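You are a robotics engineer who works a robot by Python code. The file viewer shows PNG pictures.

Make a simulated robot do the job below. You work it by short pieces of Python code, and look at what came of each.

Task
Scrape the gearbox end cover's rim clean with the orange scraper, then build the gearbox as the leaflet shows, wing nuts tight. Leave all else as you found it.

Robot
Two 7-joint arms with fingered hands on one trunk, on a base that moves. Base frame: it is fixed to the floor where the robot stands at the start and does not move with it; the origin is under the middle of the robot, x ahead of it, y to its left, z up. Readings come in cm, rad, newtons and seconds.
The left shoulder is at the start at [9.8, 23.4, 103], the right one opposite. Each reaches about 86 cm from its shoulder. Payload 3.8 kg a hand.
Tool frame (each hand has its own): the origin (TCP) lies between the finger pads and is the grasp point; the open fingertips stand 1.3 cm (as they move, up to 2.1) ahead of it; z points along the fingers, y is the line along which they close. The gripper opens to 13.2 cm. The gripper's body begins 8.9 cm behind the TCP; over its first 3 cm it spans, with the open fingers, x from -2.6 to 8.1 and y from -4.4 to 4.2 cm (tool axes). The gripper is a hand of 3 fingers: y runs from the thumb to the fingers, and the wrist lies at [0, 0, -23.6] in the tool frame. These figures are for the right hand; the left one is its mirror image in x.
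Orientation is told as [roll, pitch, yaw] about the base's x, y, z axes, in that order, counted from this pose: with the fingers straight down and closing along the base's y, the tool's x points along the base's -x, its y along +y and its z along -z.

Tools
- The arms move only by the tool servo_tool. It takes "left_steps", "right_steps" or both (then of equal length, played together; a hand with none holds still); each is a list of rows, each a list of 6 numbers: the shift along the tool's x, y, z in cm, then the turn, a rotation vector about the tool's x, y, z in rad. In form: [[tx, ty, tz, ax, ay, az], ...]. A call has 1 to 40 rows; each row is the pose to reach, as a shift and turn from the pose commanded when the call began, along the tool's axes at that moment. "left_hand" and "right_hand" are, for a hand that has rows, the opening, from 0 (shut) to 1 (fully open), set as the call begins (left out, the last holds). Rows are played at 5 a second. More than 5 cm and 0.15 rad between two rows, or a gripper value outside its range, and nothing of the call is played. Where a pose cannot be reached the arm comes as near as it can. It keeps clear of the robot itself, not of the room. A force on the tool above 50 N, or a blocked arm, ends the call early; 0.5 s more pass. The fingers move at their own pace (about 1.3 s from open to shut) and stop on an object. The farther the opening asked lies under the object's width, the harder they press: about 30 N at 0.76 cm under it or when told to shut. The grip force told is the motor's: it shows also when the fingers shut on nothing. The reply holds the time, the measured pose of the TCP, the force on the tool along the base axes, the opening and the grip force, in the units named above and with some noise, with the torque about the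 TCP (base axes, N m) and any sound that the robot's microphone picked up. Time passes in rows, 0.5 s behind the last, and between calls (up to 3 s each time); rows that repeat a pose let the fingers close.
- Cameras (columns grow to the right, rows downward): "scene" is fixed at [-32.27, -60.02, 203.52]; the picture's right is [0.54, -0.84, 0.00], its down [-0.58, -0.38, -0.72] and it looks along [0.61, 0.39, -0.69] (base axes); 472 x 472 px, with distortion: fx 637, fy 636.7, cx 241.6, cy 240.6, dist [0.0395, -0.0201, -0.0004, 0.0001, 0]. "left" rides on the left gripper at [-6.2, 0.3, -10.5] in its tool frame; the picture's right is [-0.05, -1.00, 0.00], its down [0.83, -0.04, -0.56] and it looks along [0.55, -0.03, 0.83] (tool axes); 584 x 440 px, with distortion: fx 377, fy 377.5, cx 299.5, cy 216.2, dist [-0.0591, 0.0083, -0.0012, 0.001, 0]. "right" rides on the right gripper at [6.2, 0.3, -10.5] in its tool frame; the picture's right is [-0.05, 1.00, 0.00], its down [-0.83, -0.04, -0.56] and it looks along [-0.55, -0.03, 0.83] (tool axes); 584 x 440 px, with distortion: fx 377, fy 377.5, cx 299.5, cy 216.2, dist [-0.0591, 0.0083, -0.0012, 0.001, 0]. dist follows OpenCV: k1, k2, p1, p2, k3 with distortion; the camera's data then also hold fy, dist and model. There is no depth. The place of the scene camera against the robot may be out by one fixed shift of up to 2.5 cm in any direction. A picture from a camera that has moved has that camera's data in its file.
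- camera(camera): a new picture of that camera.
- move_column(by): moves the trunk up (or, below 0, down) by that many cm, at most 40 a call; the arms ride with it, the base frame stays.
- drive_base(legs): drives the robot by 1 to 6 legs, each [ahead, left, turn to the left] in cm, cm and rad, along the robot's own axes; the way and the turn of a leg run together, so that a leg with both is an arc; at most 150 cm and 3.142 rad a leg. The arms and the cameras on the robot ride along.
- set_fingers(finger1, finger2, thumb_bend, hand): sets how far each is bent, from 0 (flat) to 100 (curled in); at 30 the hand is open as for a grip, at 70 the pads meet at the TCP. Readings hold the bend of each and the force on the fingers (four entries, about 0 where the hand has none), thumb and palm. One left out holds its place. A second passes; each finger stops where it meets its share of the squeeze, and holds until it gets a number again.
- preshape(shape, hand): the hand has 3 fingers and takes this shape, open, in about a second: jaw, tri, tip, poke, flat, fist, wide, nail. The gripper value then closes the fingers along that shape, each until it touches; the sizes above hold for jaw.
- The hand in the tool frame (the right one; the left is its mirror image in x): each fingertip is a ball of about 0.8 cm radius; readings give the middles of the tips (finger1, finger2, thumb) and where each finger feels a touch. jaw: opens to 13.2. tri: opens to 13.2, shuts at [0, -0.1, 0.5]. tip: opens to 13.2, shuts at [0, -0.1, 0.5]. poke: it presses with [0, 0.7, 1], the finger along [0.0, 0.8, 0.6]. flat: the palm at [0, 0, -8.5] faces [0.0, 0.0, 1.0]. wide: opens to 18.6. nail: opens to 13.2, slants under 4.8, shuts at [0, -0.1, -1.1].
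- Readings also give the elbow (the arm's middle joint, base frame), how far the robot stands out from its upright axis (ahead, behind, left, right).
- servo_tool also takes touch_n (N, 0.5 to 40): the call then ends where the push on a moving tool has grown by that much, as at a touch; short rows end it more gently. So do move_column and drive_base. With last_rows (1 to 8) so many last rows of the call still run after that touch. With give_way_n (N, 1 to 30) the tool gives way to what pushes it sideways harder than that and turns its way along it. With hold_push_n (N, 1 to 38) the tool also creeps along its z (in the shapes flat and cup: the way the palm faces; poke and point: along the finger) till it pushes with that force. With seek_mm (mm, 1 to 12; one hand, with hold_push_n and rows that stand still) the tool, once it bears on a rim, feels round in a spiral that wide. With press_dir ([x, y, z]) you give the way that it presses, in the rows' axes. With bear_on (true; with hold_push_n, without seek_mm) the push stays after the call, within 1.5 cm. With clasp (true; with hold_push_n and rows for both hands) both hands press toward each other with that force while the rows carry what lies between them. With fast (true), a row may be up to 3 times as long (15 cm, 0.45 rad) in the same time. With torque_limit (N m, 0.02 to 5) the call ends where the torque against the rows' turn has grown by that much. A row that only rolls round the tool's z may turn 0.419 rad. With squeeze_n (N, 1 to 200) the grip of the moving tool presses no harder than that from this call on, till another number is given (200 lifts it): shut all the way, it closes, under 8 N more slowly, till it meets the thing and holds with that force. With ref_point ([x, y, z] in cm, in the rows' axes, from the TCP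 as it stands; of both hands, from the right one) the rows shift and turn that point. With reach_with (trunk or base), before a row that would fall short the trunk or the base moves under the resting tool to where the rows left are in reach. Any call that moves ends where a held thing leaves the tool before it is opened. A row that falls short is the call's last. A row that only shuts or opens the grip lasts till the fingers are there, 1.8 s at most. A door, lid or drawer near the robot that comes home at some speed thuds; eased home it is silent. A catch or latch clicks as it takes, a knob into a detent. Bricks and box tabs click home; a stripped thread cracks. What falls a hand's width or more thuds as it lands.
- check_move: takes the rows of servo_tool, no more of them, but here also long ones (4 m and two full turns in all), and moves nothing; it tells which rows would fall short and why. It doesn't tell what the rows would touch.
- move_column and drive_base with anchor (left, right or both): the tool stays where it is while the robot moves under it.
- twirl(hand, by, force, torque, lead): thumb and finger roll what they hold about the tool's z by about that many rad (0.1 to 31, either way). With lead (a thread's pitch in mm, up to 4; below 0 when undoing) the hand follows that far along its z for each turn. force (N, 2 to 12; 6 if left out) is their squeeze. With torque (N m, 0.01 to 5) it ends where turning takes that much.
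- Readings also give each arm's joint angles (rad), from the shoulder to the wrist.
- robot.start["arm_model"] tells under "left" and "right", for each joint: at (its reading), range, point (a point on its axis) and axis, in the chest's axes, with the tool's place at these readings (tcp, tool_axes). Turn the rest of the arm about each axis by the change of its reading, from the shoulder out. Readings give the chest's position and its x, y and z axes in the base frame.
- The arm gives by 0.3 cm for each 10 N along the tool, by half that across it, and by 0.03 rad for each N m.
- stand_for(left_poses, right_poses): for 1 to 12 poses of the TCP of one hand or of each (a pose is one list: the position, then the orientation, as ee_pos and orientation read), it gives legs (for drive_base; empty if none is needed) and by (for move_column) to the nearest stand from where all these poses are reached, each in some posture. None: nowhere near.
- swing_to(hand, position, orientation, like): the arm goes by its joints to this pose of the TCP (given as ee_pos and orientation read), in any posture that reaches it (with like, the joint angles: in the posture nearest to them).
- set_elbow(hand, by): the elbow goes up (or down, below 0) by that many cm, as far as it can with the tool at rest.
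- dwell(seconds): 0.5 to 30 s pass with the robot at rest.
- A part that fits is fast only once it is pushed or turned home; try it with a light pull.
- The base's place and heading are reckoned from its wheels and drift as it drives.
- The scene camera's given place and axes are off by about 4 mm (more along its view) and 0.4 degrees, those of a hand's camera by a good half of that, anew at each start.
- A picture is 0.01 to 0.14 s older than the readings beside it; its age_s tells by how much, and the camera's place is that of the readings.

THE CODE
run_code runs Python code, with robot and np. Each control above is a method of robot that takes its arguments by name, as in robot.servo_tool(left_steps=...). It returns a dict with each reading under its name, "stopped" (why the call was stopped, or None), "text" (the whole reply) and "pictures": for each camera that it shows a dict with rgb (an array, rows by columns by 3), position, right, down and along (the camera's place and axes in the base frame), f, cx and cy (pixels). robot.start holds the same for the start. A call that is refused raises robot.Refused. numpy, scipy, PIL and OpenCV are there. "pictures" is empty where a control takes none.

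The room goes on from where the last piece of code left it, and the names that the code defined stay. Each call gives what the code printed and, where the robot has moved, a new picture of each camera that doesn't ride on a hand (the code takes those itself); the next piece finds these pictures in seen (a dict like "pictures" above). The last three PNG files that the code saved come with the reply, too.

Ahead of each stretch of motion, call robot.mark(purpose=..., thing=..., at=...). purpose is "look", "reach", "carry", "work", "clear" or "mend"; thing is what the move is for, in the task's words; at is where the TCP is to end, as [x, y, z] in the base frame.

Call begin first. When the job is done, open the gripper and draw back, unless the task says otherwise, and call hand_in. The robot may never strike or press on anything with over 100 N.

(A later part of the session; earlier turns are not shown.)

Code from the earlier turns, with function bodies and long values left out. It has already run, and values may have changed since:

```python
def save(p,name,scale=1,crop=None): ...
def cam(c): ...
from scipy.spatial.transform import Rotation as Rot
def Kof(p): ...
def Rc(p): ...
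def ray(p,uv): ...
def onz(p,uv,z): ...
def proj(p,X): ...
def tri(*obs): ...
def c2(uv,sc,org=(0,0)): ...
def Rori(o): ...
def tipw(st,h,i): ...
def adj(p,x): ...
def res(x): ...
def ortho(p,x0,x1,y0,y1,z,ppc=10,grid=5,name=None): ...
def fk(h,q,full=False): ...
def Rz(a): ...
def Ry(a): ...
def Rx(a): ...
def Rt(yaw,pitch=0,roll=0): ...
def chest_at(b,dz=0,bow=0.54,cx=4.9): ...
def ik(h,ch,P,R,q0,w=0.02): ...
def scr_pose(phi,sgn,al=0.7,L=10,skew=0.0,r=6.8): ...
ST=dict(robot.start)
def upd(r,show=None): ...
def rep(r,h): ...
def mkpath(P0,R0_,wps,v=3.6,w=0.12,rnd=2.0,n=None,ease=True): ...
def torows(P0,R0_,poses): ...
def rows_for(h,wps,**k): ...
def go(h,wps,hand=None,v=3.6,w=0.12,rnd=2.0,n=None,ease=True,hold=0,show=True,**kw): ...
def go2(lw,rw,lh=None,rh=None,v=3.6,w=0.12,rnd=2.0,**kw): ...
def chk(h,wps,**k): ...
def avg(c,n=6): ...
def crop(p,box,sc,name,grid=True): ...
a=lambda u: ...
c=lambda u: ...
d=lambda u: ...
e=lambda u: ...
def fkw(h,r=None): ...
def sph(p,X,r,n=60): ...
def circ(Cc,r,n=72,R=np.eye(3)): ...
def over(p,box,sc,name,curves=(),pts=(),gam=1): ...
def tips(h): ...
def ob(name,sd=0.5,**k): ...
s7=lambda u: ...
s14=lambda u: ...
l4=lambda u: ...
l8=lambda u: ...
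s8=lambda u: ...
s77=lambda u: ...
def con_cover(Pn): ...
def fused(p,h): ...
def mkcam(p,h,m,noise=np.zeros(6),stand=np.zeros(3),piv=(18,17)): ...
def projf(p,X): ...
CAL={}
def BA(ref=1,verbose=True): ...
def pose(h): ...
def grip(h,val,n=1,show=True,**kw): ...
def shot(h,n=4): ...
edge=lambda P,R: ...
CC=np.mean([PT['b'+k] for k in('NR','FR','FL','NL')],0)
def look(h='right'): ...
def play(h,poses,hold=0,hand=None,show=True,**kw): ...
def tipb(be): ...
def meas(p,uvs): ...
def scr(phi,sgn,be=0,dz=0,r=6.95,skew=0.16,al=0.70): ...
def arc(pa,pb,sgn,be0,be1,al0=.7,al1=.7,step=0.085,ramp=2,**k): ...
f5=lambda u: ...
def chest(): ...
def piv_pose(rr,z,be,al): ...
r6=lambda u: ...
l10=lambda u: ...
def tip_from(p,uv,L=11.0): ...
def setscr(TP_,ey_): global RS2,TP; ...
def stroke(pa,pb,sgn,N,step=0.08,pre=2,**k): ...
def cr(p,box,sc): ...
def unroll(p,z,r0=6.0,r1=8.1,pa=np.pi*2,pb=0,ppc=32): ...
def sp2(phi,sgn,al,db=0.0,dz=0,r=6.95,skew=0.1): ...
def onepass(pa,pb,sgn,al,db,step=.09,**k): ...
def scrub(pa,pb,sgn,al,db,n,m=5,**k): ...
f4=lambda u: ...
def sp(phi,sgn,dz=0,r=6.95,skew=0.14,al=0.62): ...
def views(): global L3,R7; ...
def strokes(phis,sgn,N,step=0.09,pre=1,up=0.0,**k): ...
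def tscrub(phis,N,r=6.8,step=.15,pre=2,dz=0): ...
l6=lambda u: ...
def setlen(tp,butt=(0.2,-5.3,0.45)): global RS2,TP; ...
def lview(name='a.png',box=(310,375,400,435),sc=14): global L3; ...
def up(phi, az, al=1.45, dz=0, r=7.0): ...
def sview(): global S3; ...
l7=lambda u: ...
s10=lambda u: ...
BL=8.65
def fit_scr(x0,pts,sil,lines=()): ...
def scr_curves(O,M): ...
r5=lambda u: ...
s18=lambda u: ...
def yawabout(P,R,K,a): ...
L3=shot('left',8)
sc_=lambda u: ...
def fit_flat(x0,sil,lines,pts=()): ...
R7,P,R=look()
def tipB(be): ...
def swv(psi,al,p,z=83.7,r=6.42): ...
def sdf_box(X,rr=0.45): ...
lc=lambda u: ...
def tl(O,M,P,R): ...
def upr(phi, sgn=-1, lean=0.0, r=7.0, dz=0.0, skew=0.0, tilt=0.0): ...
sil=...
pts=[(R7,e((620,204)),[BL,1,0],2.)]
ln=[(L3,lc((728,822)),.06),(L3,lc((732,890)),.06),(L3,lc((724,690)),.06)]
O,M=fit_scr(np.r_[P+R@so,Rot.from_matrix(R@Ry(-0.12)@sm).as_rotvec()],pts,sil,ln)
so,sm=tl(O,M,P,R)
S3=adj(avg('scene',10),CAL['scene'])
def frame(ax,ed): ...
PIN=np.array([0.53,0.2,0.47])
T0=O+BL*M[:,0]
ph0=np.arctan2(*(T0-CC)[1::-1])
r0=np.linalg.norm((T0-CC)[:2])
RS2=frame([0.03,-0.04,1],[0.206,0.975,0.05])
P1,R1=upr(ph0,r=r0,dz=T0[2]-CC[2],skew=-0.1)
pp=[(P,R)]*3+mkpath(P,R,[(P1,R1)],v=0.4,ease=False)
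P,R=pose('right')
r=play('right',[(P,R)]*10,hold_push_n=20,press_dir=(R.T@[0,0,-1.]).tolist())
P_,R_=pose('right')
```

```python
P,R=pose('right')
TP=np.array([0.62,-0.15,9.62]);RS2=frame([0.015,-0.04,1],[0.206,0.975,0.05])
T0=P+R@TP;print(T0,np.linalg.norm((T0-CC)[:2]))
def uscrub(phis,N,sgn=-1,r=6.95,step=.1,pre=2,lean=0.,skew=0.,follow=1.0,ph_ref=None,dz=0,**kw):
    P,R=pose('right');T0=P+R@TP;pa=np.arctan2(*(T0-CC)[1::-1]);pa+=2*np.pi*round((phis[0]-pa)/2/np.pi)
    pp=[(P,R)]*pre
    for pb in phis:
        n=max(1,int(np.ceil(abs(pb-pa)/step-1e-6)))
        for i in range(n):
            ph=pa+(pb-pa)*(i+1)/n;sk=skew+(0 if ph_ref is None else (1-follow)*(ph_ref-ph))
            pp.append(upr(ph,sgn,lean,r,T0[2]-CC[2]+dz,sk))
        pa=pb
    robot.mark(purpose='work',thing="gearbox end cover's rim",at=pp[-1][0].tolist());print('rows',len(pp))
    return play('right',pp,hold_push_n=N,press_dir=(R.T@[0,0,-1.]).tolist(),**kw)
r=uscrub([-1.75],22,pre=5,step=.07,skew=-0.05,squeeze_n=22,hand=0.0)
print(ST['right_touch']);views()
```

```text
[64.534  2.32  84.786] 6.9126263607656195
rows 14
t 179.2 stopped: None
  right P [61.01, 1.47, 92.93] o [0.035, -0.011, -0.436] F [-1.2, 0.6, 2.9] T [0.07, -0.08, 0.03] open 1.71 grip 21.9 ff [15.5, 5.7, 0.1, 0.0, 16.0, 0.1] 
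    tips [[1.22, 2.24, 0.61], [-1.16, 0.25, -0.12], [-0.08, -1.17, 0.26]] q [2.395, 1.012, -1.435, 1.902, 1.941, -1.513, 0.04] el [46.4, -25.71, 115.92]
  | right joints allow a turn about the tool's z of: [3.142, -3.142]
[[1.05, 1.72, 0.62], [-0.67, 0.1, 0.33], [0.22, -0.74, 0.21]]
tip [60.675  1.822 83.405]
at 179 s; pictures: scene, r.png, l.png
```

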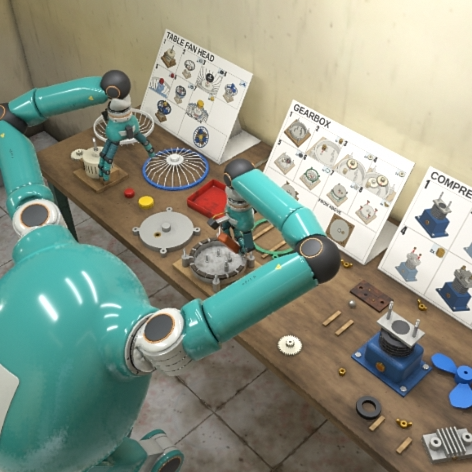

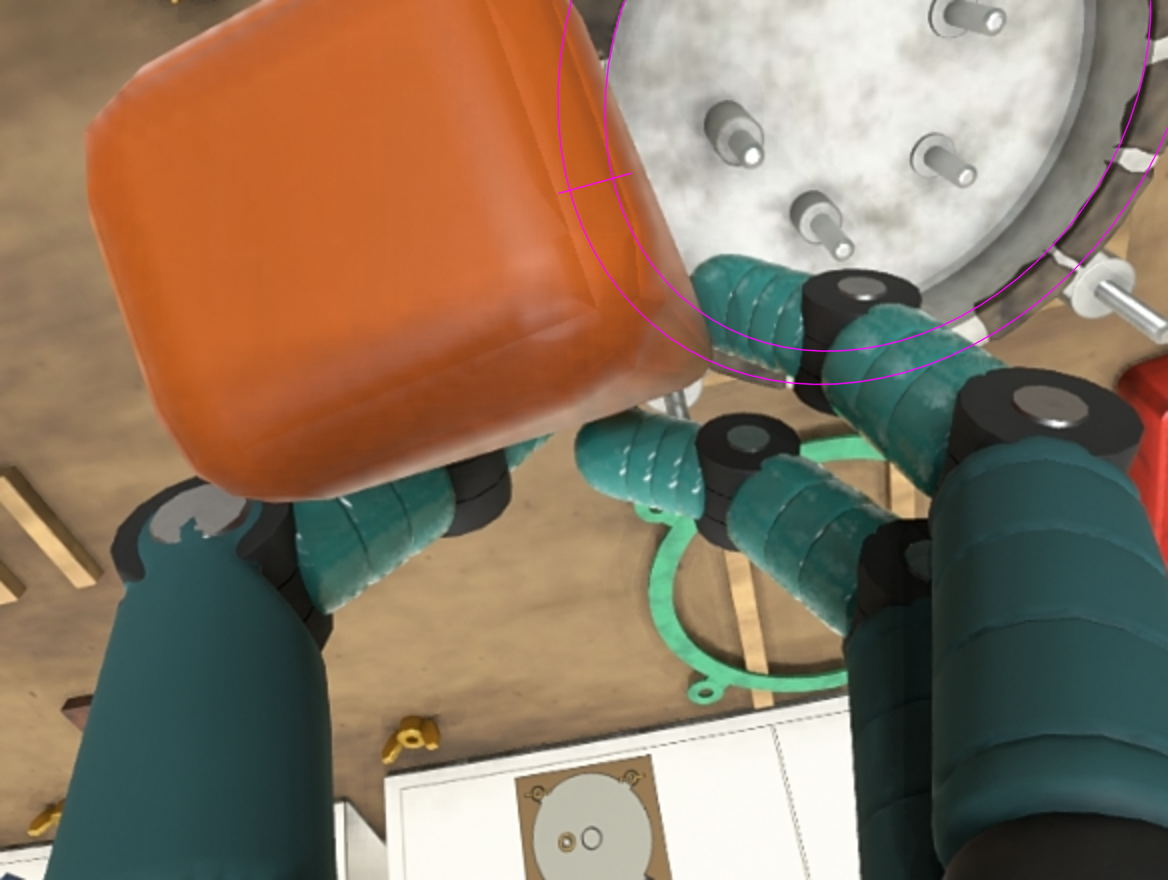

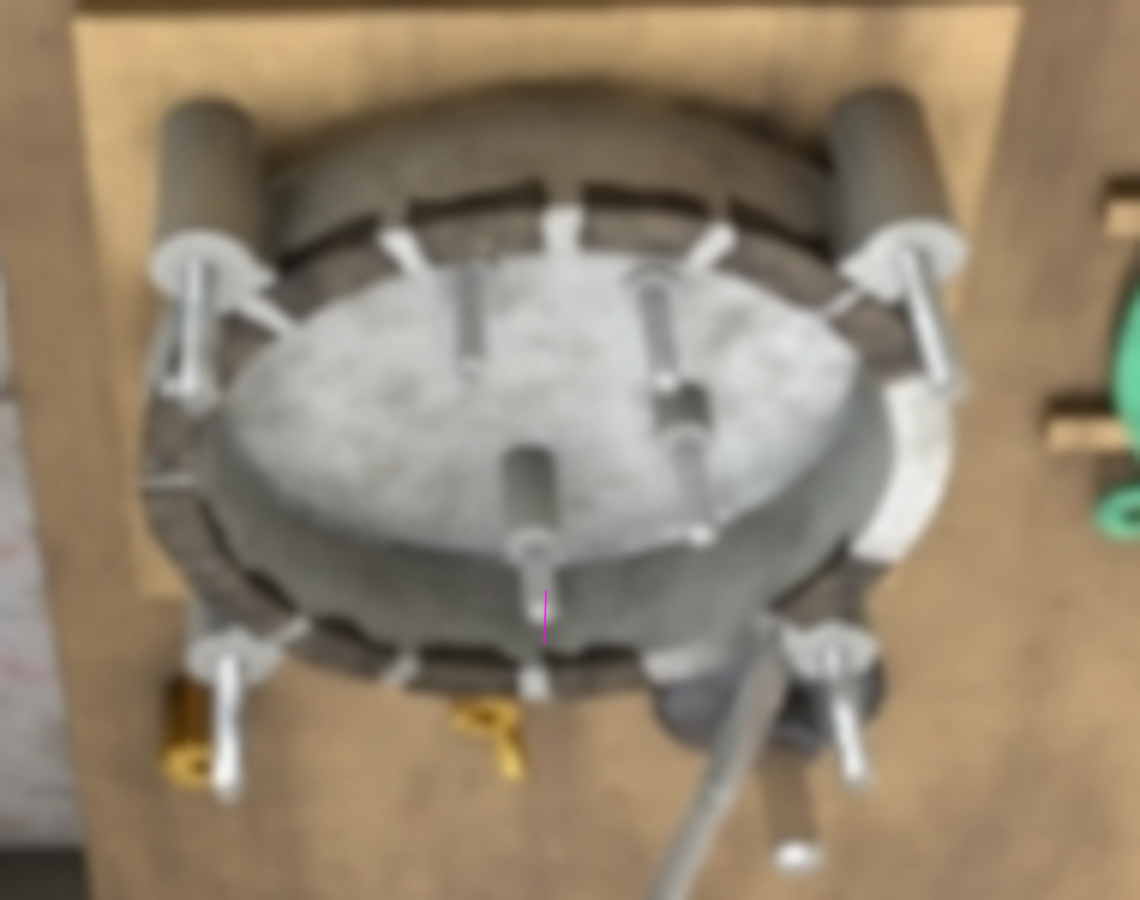

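```python
RA3=R7;L3=shot('left',16)
P,R=R7['toolc']
sil=[(R7,e(u),.03) for u in [(86,140),(130,72),(250,6),(130,330),(190,465),(270,500),(450,465),(640,405),(709,360),(650,205),(570,5)]]
ln=[(L3,lc((718,790)),.06),(L3,lc((672,885)),.06),(L3,lc((750,690)),.06)]
O,M=fit_scr(np.r_[P+R@[0.2,0.5,1.0],Rot.from_matrix(R@Rx(-0.1)@Ry(-0.5)@RS2).as_rotvec()],[],sil,ln)
so,sm=tl(O,M,P,R)
over(R7,(0,0,584,440),2,'r.png',scr_curves(O,M));over(L3,(330,370,410,440),14,'l.png',scr_curves(O,M)+[circ(CC,6.5),circ(CC,7.6)])
S3=adj(avg('scene',14),CAL['scene']);over(S3,(195,200,275,290),11,'s.png',scr_curves(O,M))
```

```text
res [ 0.2 -0.4  0.9  0.6 -1.4 -1.   1.   0.6  0.6 -1.8  0.3  1.1  0.6 -3. ]
front [0.561 0.443 0.704] axis [-0.489  0.145  0.86 ] edge [ 0.268  0.963 -0.009] butt [ 5.255 -0.945 -7.554] tip [-3.667  1.693  8.146] | base tip [65.296  1.638 85.005] axis [ 0.528 -0.052 -0.848]
at 179 s; pictures: r.png, l.png, s.png
```

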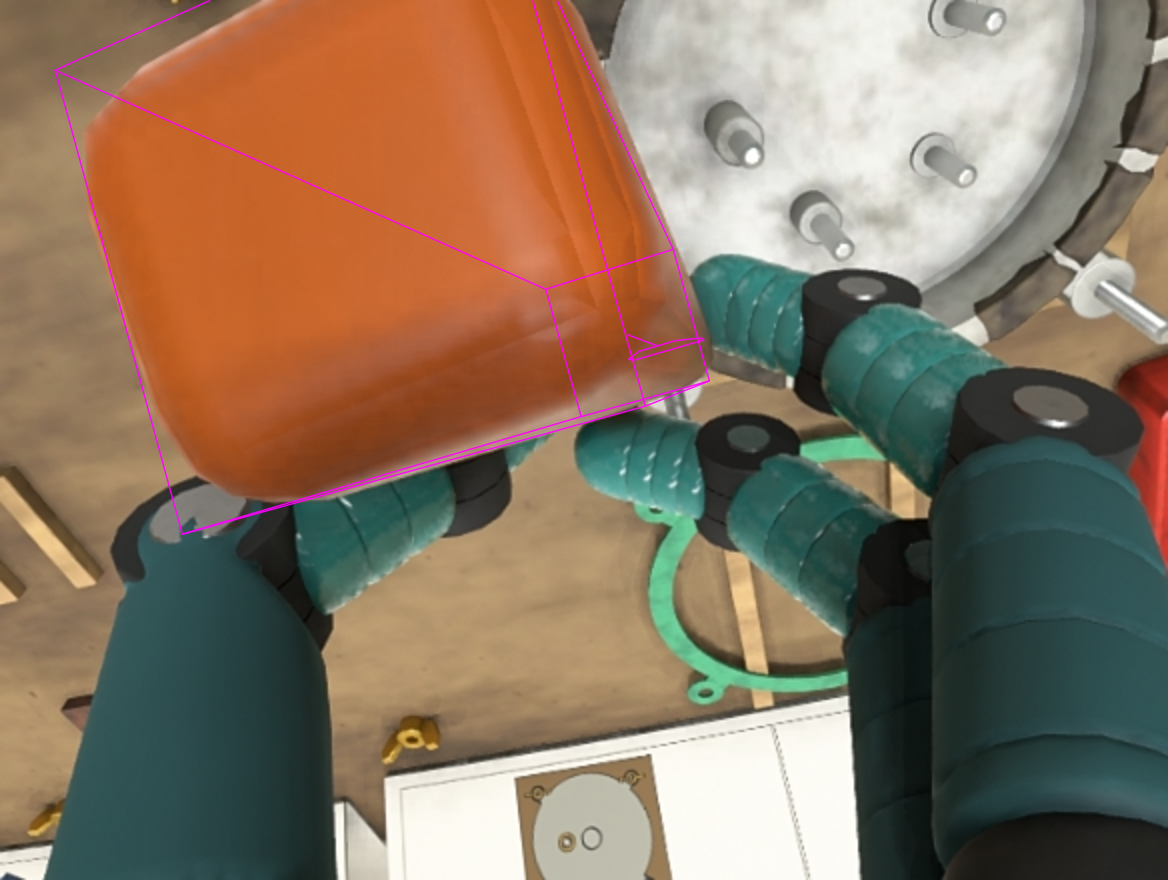

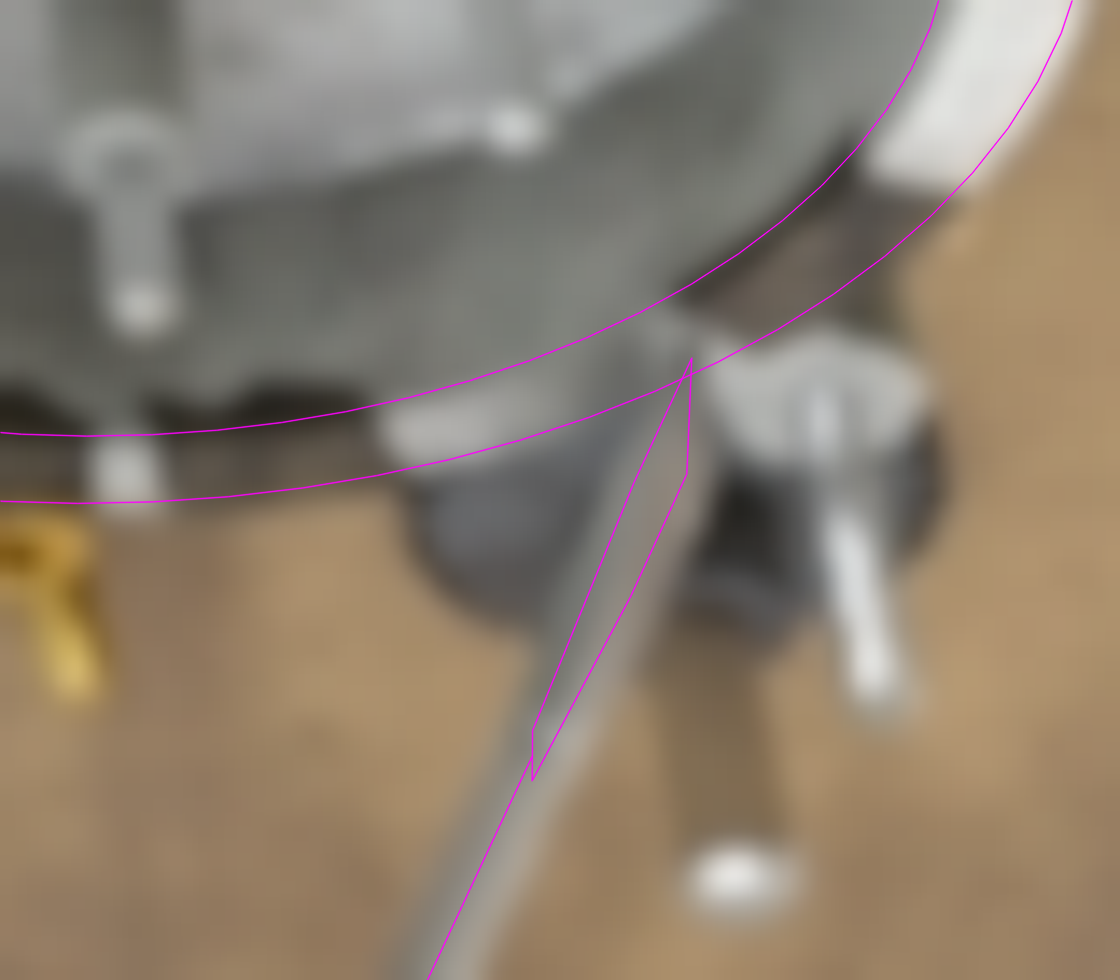

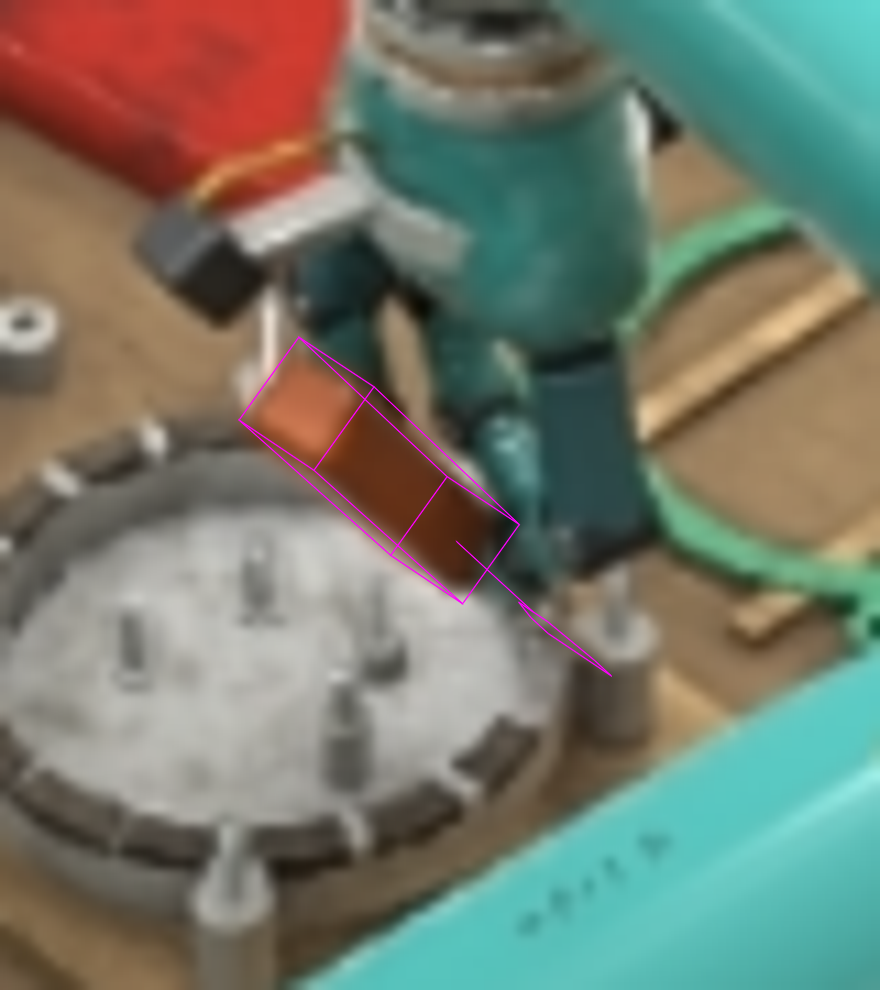

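```python
PIN=np.array([0.62,0.48,0.42]);RS2=frame([-0.489,0.17,0.86],[0.29,0.957,0.0]);LL=8.95;TP=PIN+LL*RS2[:,0]
hd=-0.34;TH=np.array([60.2,-14.4,80.0])+8.5*np.array([np.cos(hd),np.sin(hd),0])
def scrM(hd,al): return Rz(hd)@Ry(al)
P,R=pose('right');print('lean now',np.arcsin(-(R@RS2)[2,0]))
al0=1.03-0.28
Rh=scrM(hd,al0)@RS2.T;print(Rh)
def arcp(al,dz=0): return TH+[0,0,dz]-LL*scrM(hd,al)[:,0]-Rh@PIN,Rh
wp=[(P+[0,0,3.8],R),(arcp(al0,7.5)[0]+[-1,5,0],Rh),arcp(al0,4.5),arcp(al0,0.8)]
robot.mark(purpose='mend',thing='orange scraper',at=arcp(0.15)[0].tolist())
r=go('right',wp,v=2.4,w=0.08,rnd=1.2)
print(ST['right_touch']);R7,P,R=look();save(R7,'r.png',2)
```

```text
lean now 1.0047884321760743
[[-0.763  0.595  0.254]
 [ 0.588  0.801 -0.109]
 [-0.268  0.066 -0.961]]
t 182.1 stopped: None
  right P [61.95, -15.73, 87.25] o [0.068, -0.269, -0.659] F [-0.3, -0.1, -1.2] T [-0.05, -0.03, 0.02] open 1.56 grip 22.3 ff [15.6, 4.4, 0.0, 0.0, 15.7, 0.0] 
    tips [[1.22, 2.24, 0.61], [-1.16, 0.25, -0.12], [-0.08, -1.17, 0.26]] q [2.279, 1.45, -1.567, 2.154, 1.564, -1.381, 0.056] el [36.16, -35.09, 112.99]
  | right joints allow a turn about the tool's z of: [2.793, -2.967]
[[0.97, 1.82, 0.6], [-0.67, 0.13, 0.19], [0.19, -0.63, 0.35]]
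at 182 s; pictures: scene, r.png
```

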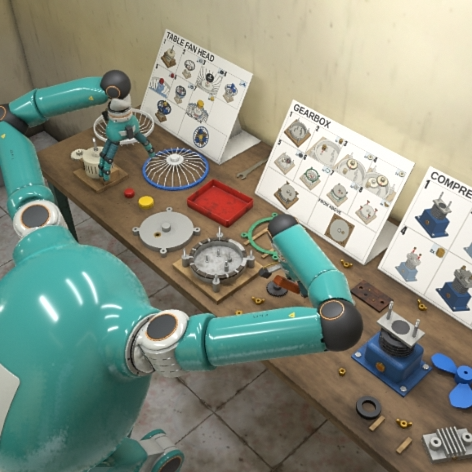

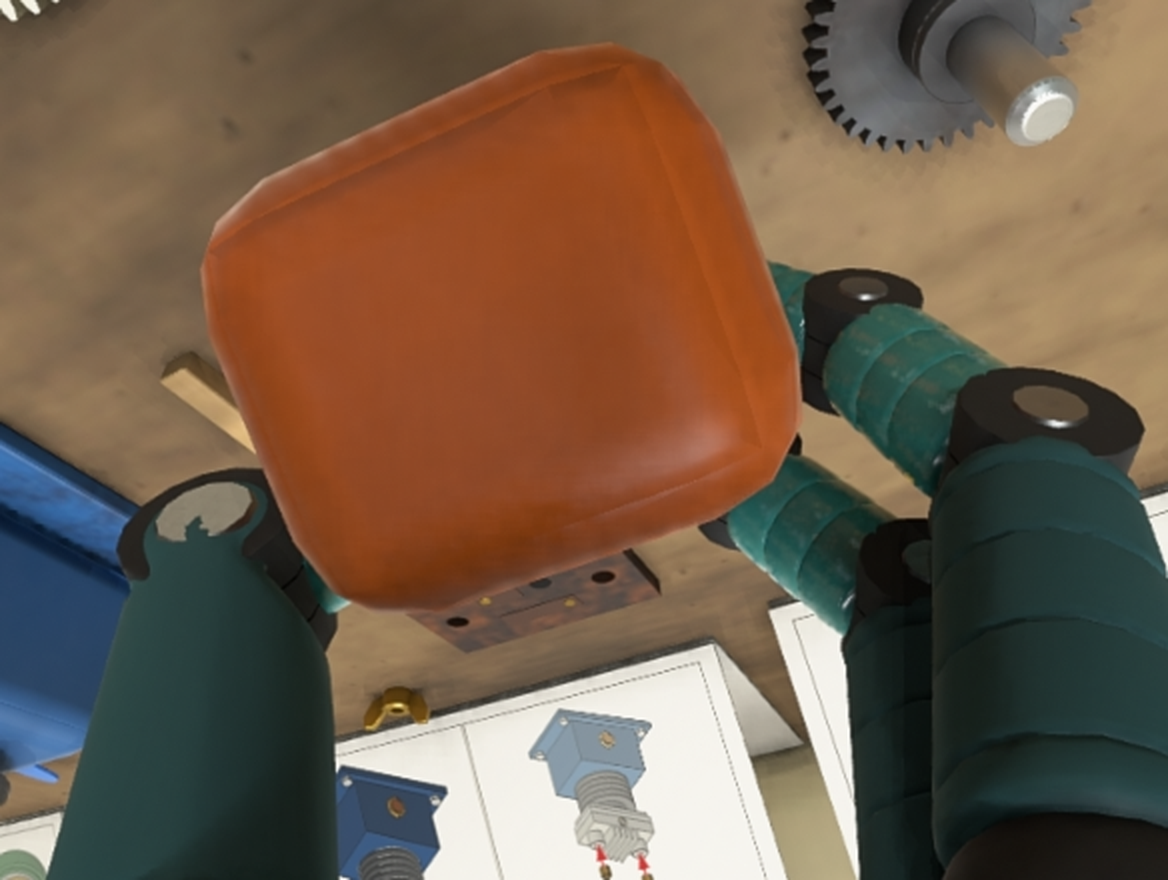

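```python
pp=[arcp(al,0.0) for al in np.linspace(al0,0.17,8)]
r=play('right',pp,touch_n=6)
print(ST['right_touch']);R7,P,R=look();save(R7,'r.png',2)
```

```text
t 184.8 stopped: None
  right P [60.13, -15.26, 82.07] o [0.073, -0.274, -0.657] F [0.1, -0.4, -0.8] T [-0.05, -0.08, -0.04] open 1.4 grip 21.7 ff [16.6, 0.2, 0.0, 0.1, 16.6, 0.0] 
    tips [[1.19, 2.26, 0.73], [-1.2, 0.13, -0.12], [-0.08, -1.17, 0.26]] q [2.173, 1.449, -1.6, 2.251, 1.421, -1.306, 0.168] el [36.38, -36.15, 111.19]
  | right joints allow a turn about the tool's z of: [2.793, -3.142]
[[1.06, 1.78, 0.64], None, [0.17, -0.59, 0.3]]
at 185 s; pictures: scene, r.png
```

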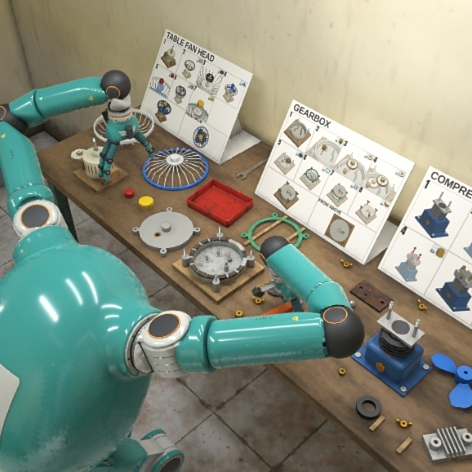

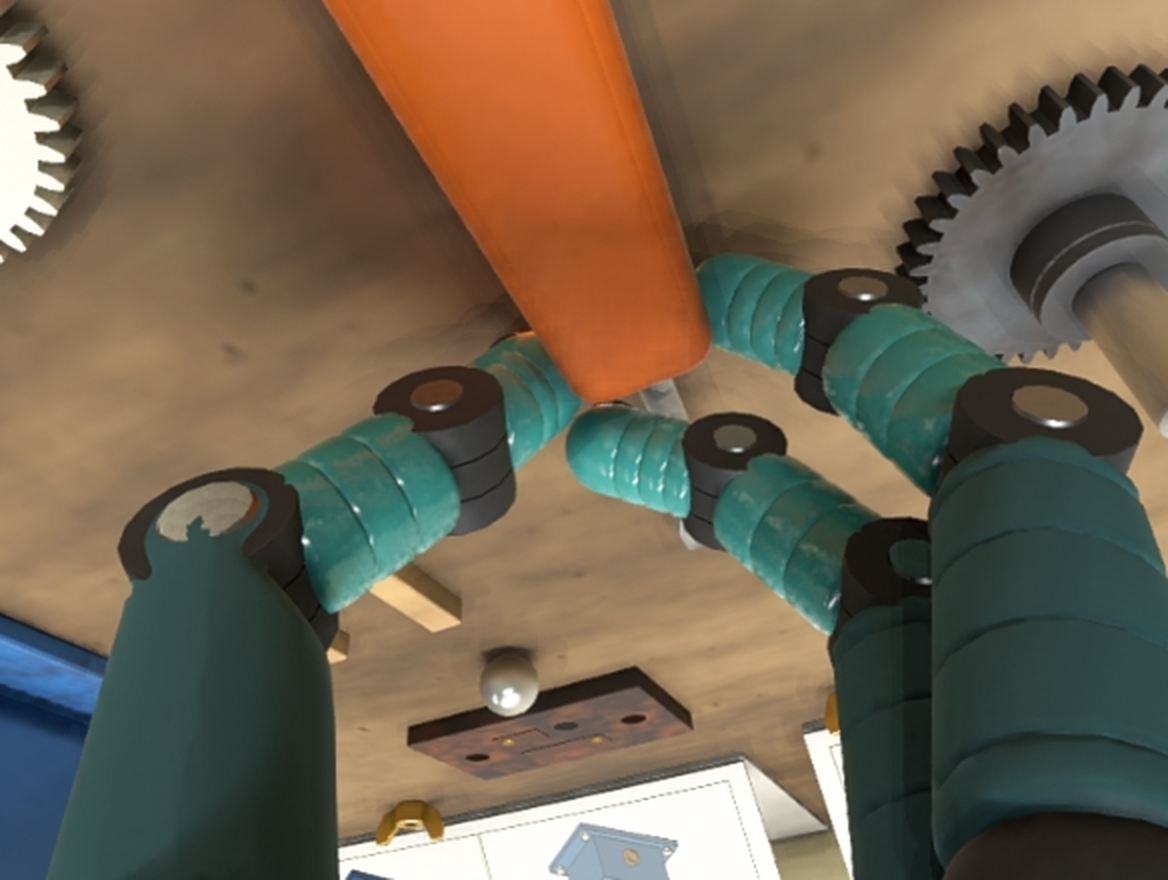

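```python
P,R=pose('right')
Og=P+R@np.array([0.3,0.55,0.45]);print(Og)
G=Og-2.1*np.array([np.cos(hd),np.sin(hd),0]);G[2]=81.85
robot.mark(purpose='mend',thing='orange scraper',at=G.tolist())
pp=[(P+[0,0,-0.2],R)]*3+mkpath(P+[0,0,-0.2],R,[(G,Rt(hd))],v=1.0,w=0.1)
r=play('right',pp,hand=0.38,squeeze_n=200)
R7,P,R=look();over(R7,(0,0,584,440),2,'r.png',scr_curves(np.r_[Og[:2],81.15],Rz(hd)))
```

```text
[ 60.414 -14.666  81.615]
t 187.3 stopped: None
  right P [58.35, -13.91, 81.8] o [-0.002, 0.002, -0.339] F [-0.2, 0.0, 0.5] T [0.01, 0.0, -0.08] open 5.07 grip 0.2 ff [0.7, 0.3, 0.0, 0.0, 0.1, 0.1] 
    tips [[1.22, 3.46, 0.42], [-1.13, 3.2, 0.55], [0.01, -3.42, 0.43]] q [2.157, 1.388, -1.588, 2.077, 1.733, -1.361, -0.332] el [38.01, -35.02, 110.98]
  | right joints allow a turn about the tool's z of: [3.316, -2.618]
at 187 s; pictures: scene, r.png
```

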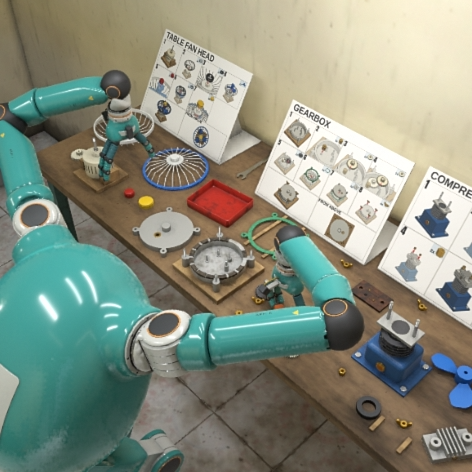

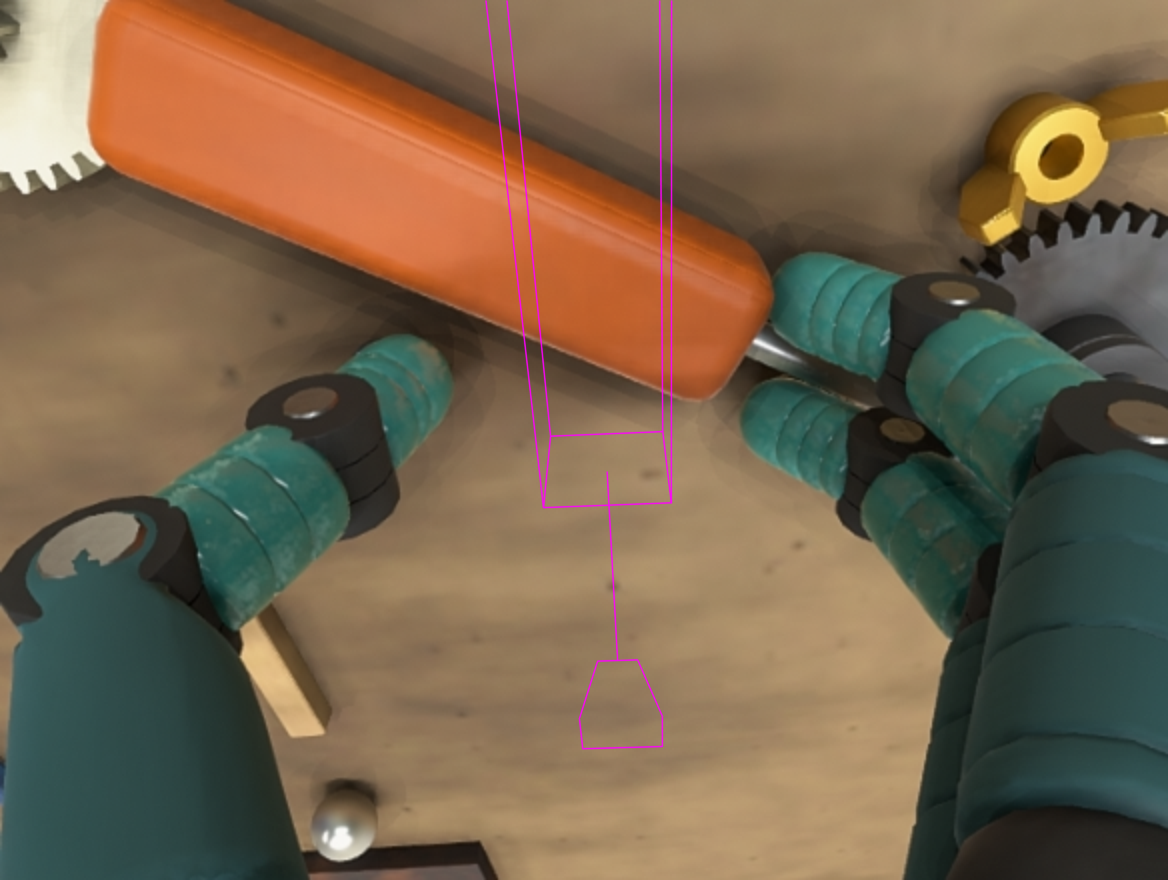

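```python
sil=[(R7,e(u),.03) for u in [(90,120),(97,25),(130,178),(400,286),(660,392),(700,400),(735,368),(773,295),(740,243),(500,127),(240,8)]]
ln=[(R7,e(u),.03) for u in[(762,345),(850,385)]]
P,R=R7['toolc']
Oq=P+R@[0.4,2.3,0.6]
O,yw=fit_flat([Oq[0],Oq[1],0.8,81.15],sil,ln);M=Rz(yw);print(O,yw);tl(O,M,P,R)
over(R7,(0,0,584,440),2,'r.png',scr_curves(O,M))
S3=adj(avg('scene',10),CAL['scene']);over(S3,(225,250,325,360),9,'s.png',scr_curves(O,M),pts=[[64.45,-7.95,84.4],[50.16,-19.73,81.88],[57.75,-6.2,80.9],[50.95,-4.85,82]])
L3=shot('left',8);over(L3,(260,370,420,440),7,'l.png',scr_curves(O,M),pts=[[64.45,-7.95,84.4],[57.75,-6.2,80.9]])
```

```text
res [ 0.7  0.2  1.2 -0.1 -1.1 -1.6 -2.1  1.8  1.2 -1.5 -0.5 -0.8  0.5  0.7]
[ 58.519 -11.671  81.235] 0.743453231328617
front [0.618 2.179 0.521] axis [-0.469  0.883 -0.001] edge [ 0.883  0.469 -0.001] butt [ 5.124 -6.298  0.533] tip [-3.443  9.816  0.509] | base tip [64.887 -5.816 81.235] axis [0.736 0.677 0.   ]
at 187 s; pictures: r.png, s.png, l.png
```

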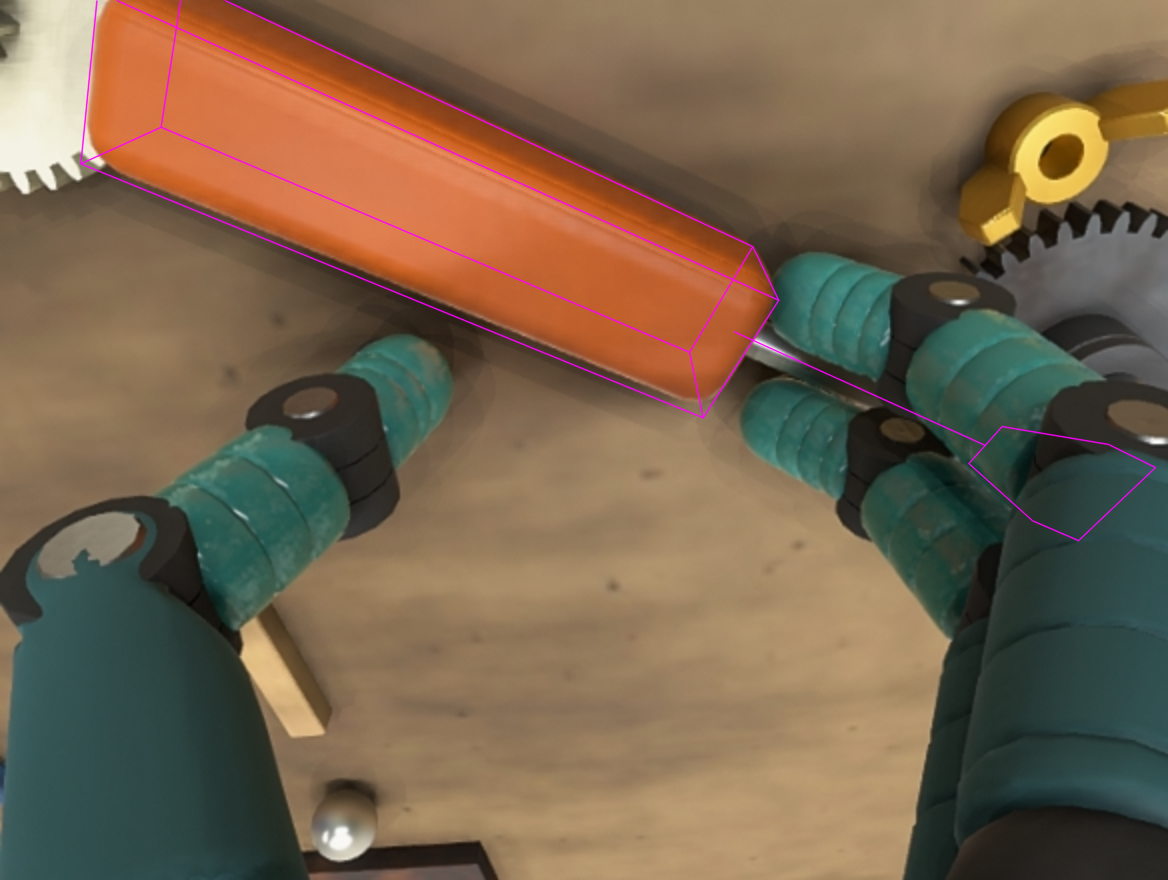

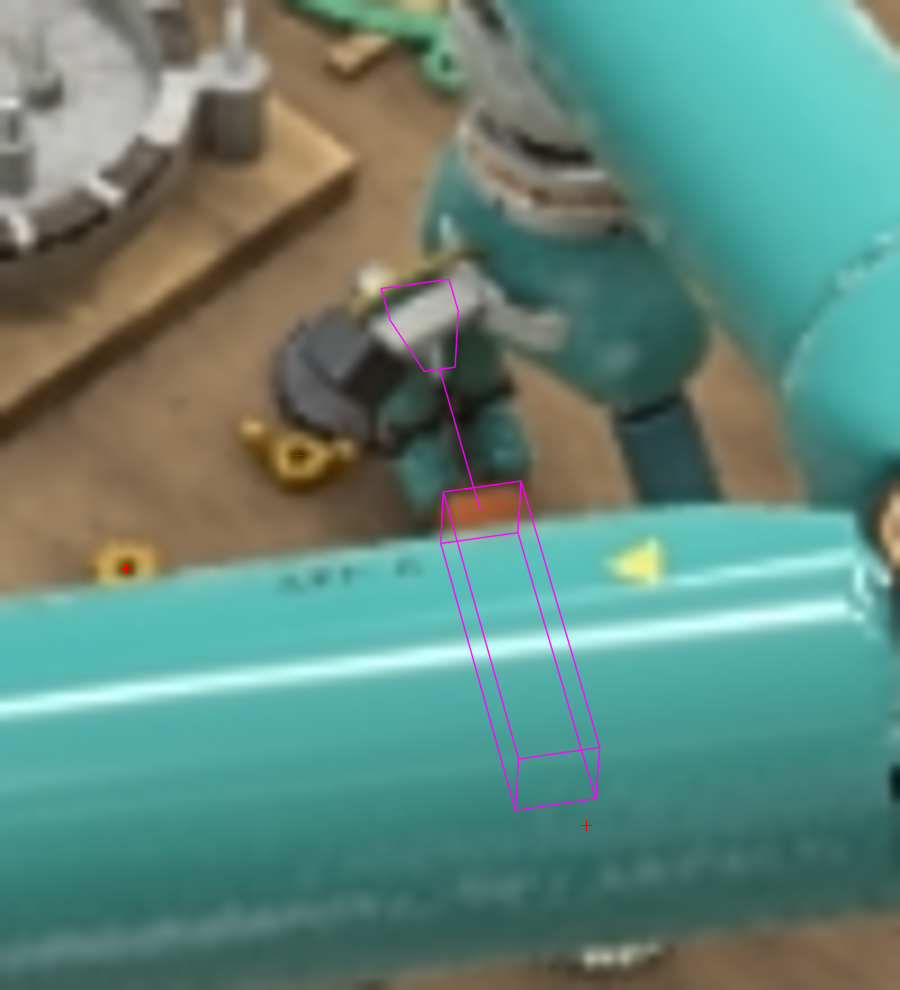

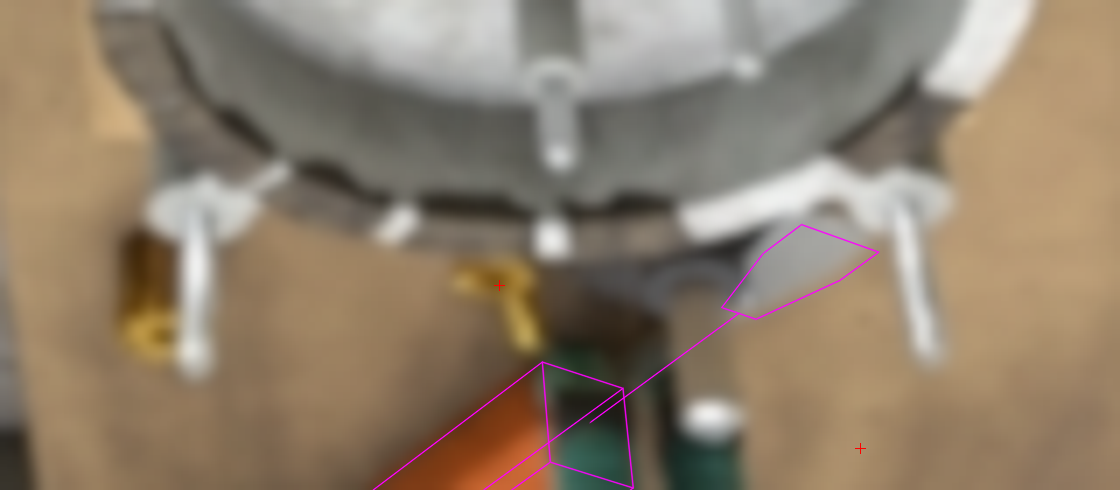

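```python
P,R=pose('right')
K=P+R@[0,3.3,0.5];P1,R1=yawabout(P,R,K,-0.08)
G=O-2.0*M[:,0];G[2]=81.7;Rg=Rt(yw)
robot.mark(purpose='mend',thing='orange scraper',at=G.tolist())
r=go('right',[(P1+[0,0,1.2],R1),(P1+[0,0,3.0],R1),(G+[0,0,3.3],Rt(yw-.3)),(G+[0,0,2.8],Rg)],v=1.5,w=0.13,rnd=0.5)
R7,P,R=look();over(R7,(0,0,584,440),2,'r.png',scr_curves(O,M))
```

```text
t 190.3 stopped: None
  right P [57.04, -12.73, 84.48] o [0.0, -0.003, 0.746] F [0.2, -0.4, 0.8] T [-0.01, 0.01, 0.01] open 5.0 grip 0.0 ff [0.0, 0.0, 0.1, 0.1, 0.1, 0.0] 
    tips [[1.2, 3.27, 0.62], [-1.19, 3.27, 0.5], [0.01, -3.42, 0.43]] q [2.157, 1.408, -1.494, 2.128, 1.775, -1.433, -1.372] el [37.36, -35.03, 111.78]
  | right joints allow a turn about the tool's z of: [4.363, -1.571]
at 190 s; pictures: scene, r.png
```

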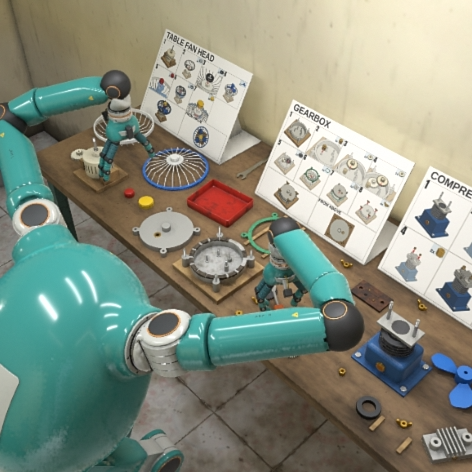

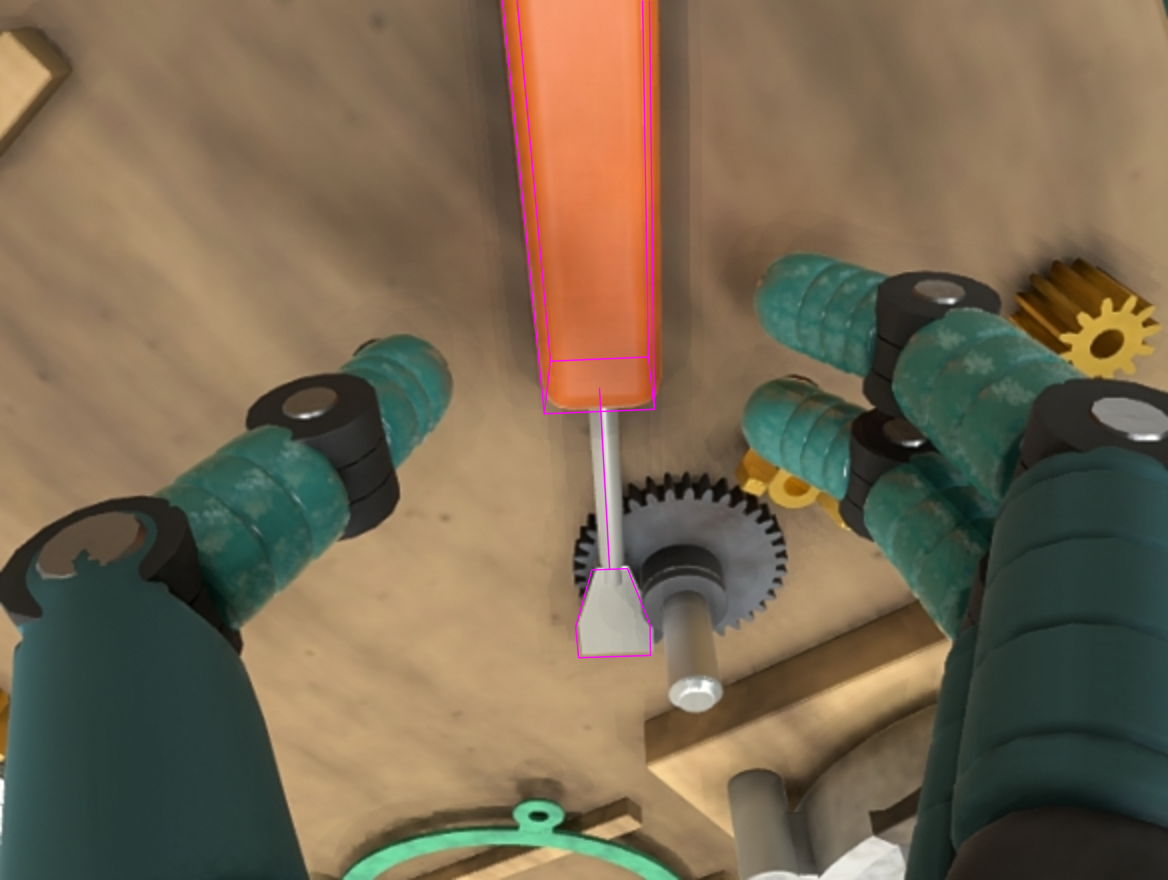

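```python
G=O-2.0*M[:,0]+0.04*M[:,1];G[2]=81.62
robot.mark(purpose='reach',thing='orange scraper',at=G.tolist())
r=go('right',[(G,Rg)],hand=0.3,v=1.6,show=False)
r=grip('right',0.0,n=1,squeeze_n=200)
print(ST['right_touch'])
R7,P,R=look();o=R.T@(O-P);print(o)
PIV=np.array([0,0.03,0.45])
setscr([o[0]-8.6,0.08,0.5],[0,1,0]);print(TP,RS2)
ed=np.array([P+R@(TP+s*RS2[:,1]) for s in(-1,1)]);over(R7,(0,0,584,440),2,'r.png',[ed])
P1,R1=sp(-1.3,1,dz=0.6,r=7.0,skew=0.0,al=0.6);print(P1,R1)
chk('right',[(P+[0,0,7],R),(P1+[0,0,3],R1),(P1,R1)])
```

```text
t 192.8 stopped: None
  right P [57.01, -13.18, 81.66] o [0.0, -0.003, 0.744] F [-0.3, 0.4, -0.9] T [0.03, -0.01, 0.01] open 2.22 grip 30.7 ff [9.5, 9.9, 0.0, 0.0, 19.2, 0.0] 
    tips [[1.21, 1.7, 0.59], [-1.18, 1.73, 0.52], [-0.06, -1.86, 0.34]] q [2.098, 1.4, -1.513, 2.14, 1.71, -1.382, -1.358] el [37.55, -35.46, 110.46]
  | right joints allow a turn about the tool's z of: [4.363, -1.571]
[[1.27, 1.22, 0.53], [-1.22, 1.14, 0.44], [0.02, -1.36, 0.25]]
[-2.166 -0.001  0.48 ]
[-10.766   0.08    0.5  ] [[ 1.     0.     0.005]
 [ 0.     1.    -0.   ]
 [-0.005  0.     1.   ]]
[55.525 -0.4   91.861] [[-0.798 -0.267 -0.54 ]
 [-0.221  0.964 -0.15 ]
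 [ 0.561  0.    -0.828]]
every row is in reach
right fingertips at the last pose, as now bent (base frame): [[53.9, 1.1, 92.0], [55.8, 1.6, 90.7], [56.0, -2.1, 91.5]]
at 193 s; pictures: scene, r.png
```

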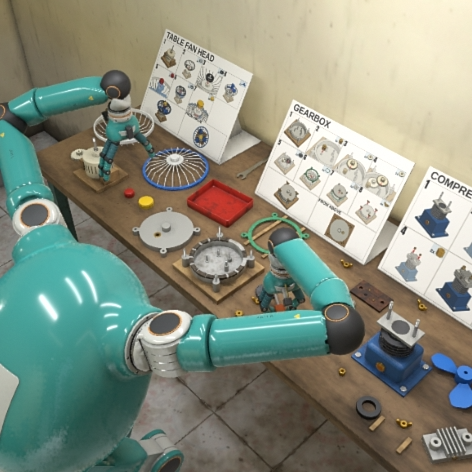

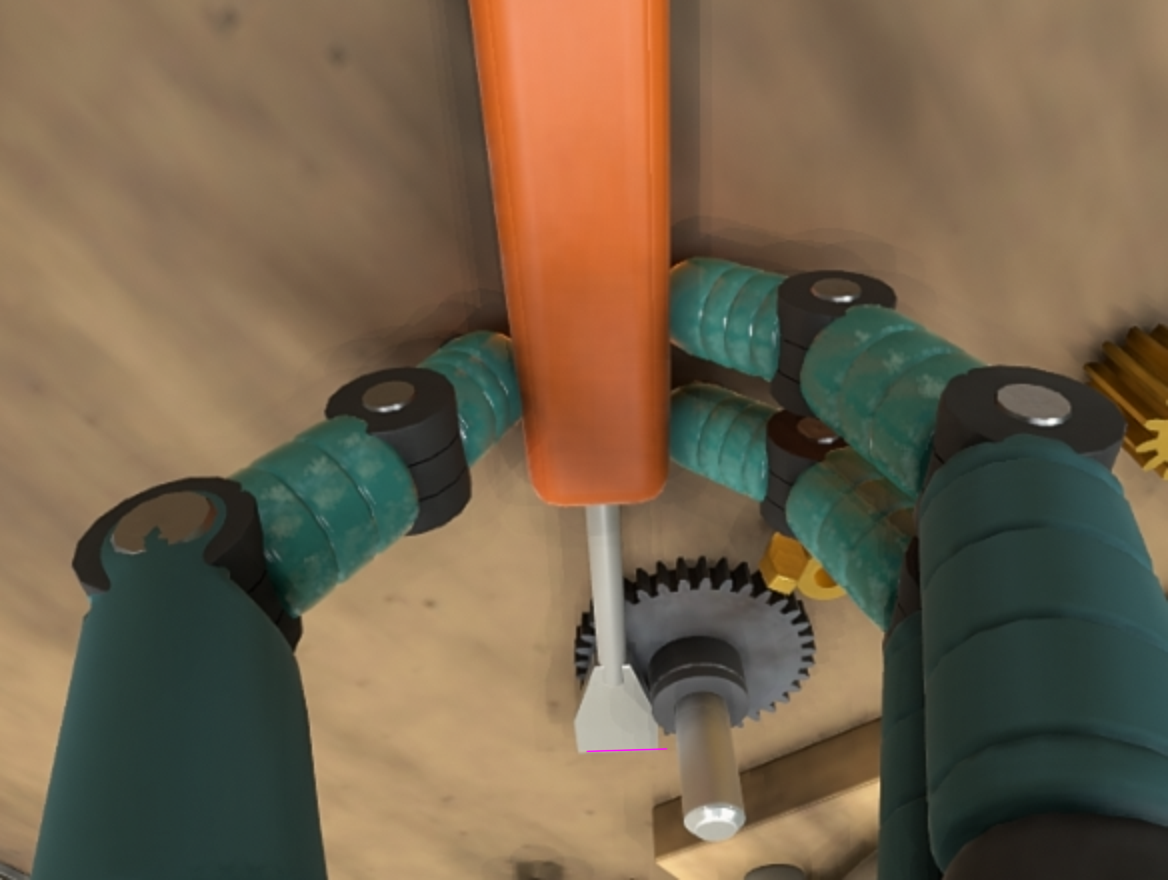

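```python
setscr([-10.78,-0.12,0.5],[-0.014,1,0])
P,R=pose('right');P1,R1=sp(-1.32,1,dz=0.5,r=7.0,skew=0.0,al=0.6)
robot.mark(purpose='carry',thing='orange scraper',at=P1.tolist())
sh=-0.35*R[:,1]
r=go('right',[(P+sh+[0,0,1.2],R),(P+sh+[0,0,5],R),(P+[0,3,10],Rt(0.55,0.25)),(P1+[0,-1.5,3.2],R1),(P1+[0,0,1.5],R1),(P1,R1)],v=2.6,w=0.1,rnd=0.8)
views();lview('a.png',box=(330,370,410,440))
```

```text
t 196.1 stopped: None
  right P [55.44, -0.13, 91.83] o [0.011, 0.596, 0.263] F [-0.1, 0.1, -1.3] T [0.03, 0.03, 0.0] open 2.18 grip 30.2 ff [13.4, 13.8, 0.1, 0.0, 27.2, 0.0] 
    tips [[1.21, 1.7, 0.59], [-1.18, 1.73, 0.52], [0.03, -1.75, 0.34]] q [2.368, 0.81, -1.581, 1.587, 2.323, -1.874, -0.78] el [50.08, -20.56, 114.08]
  | right joints allow a turn about the tool's z of: [4.363, -2.269]
tip [63.833  2.041 85.425]
tip [63.823  2.019 85.347]
at 196 s; pictures: scene, r.png, l.png, a.png
```

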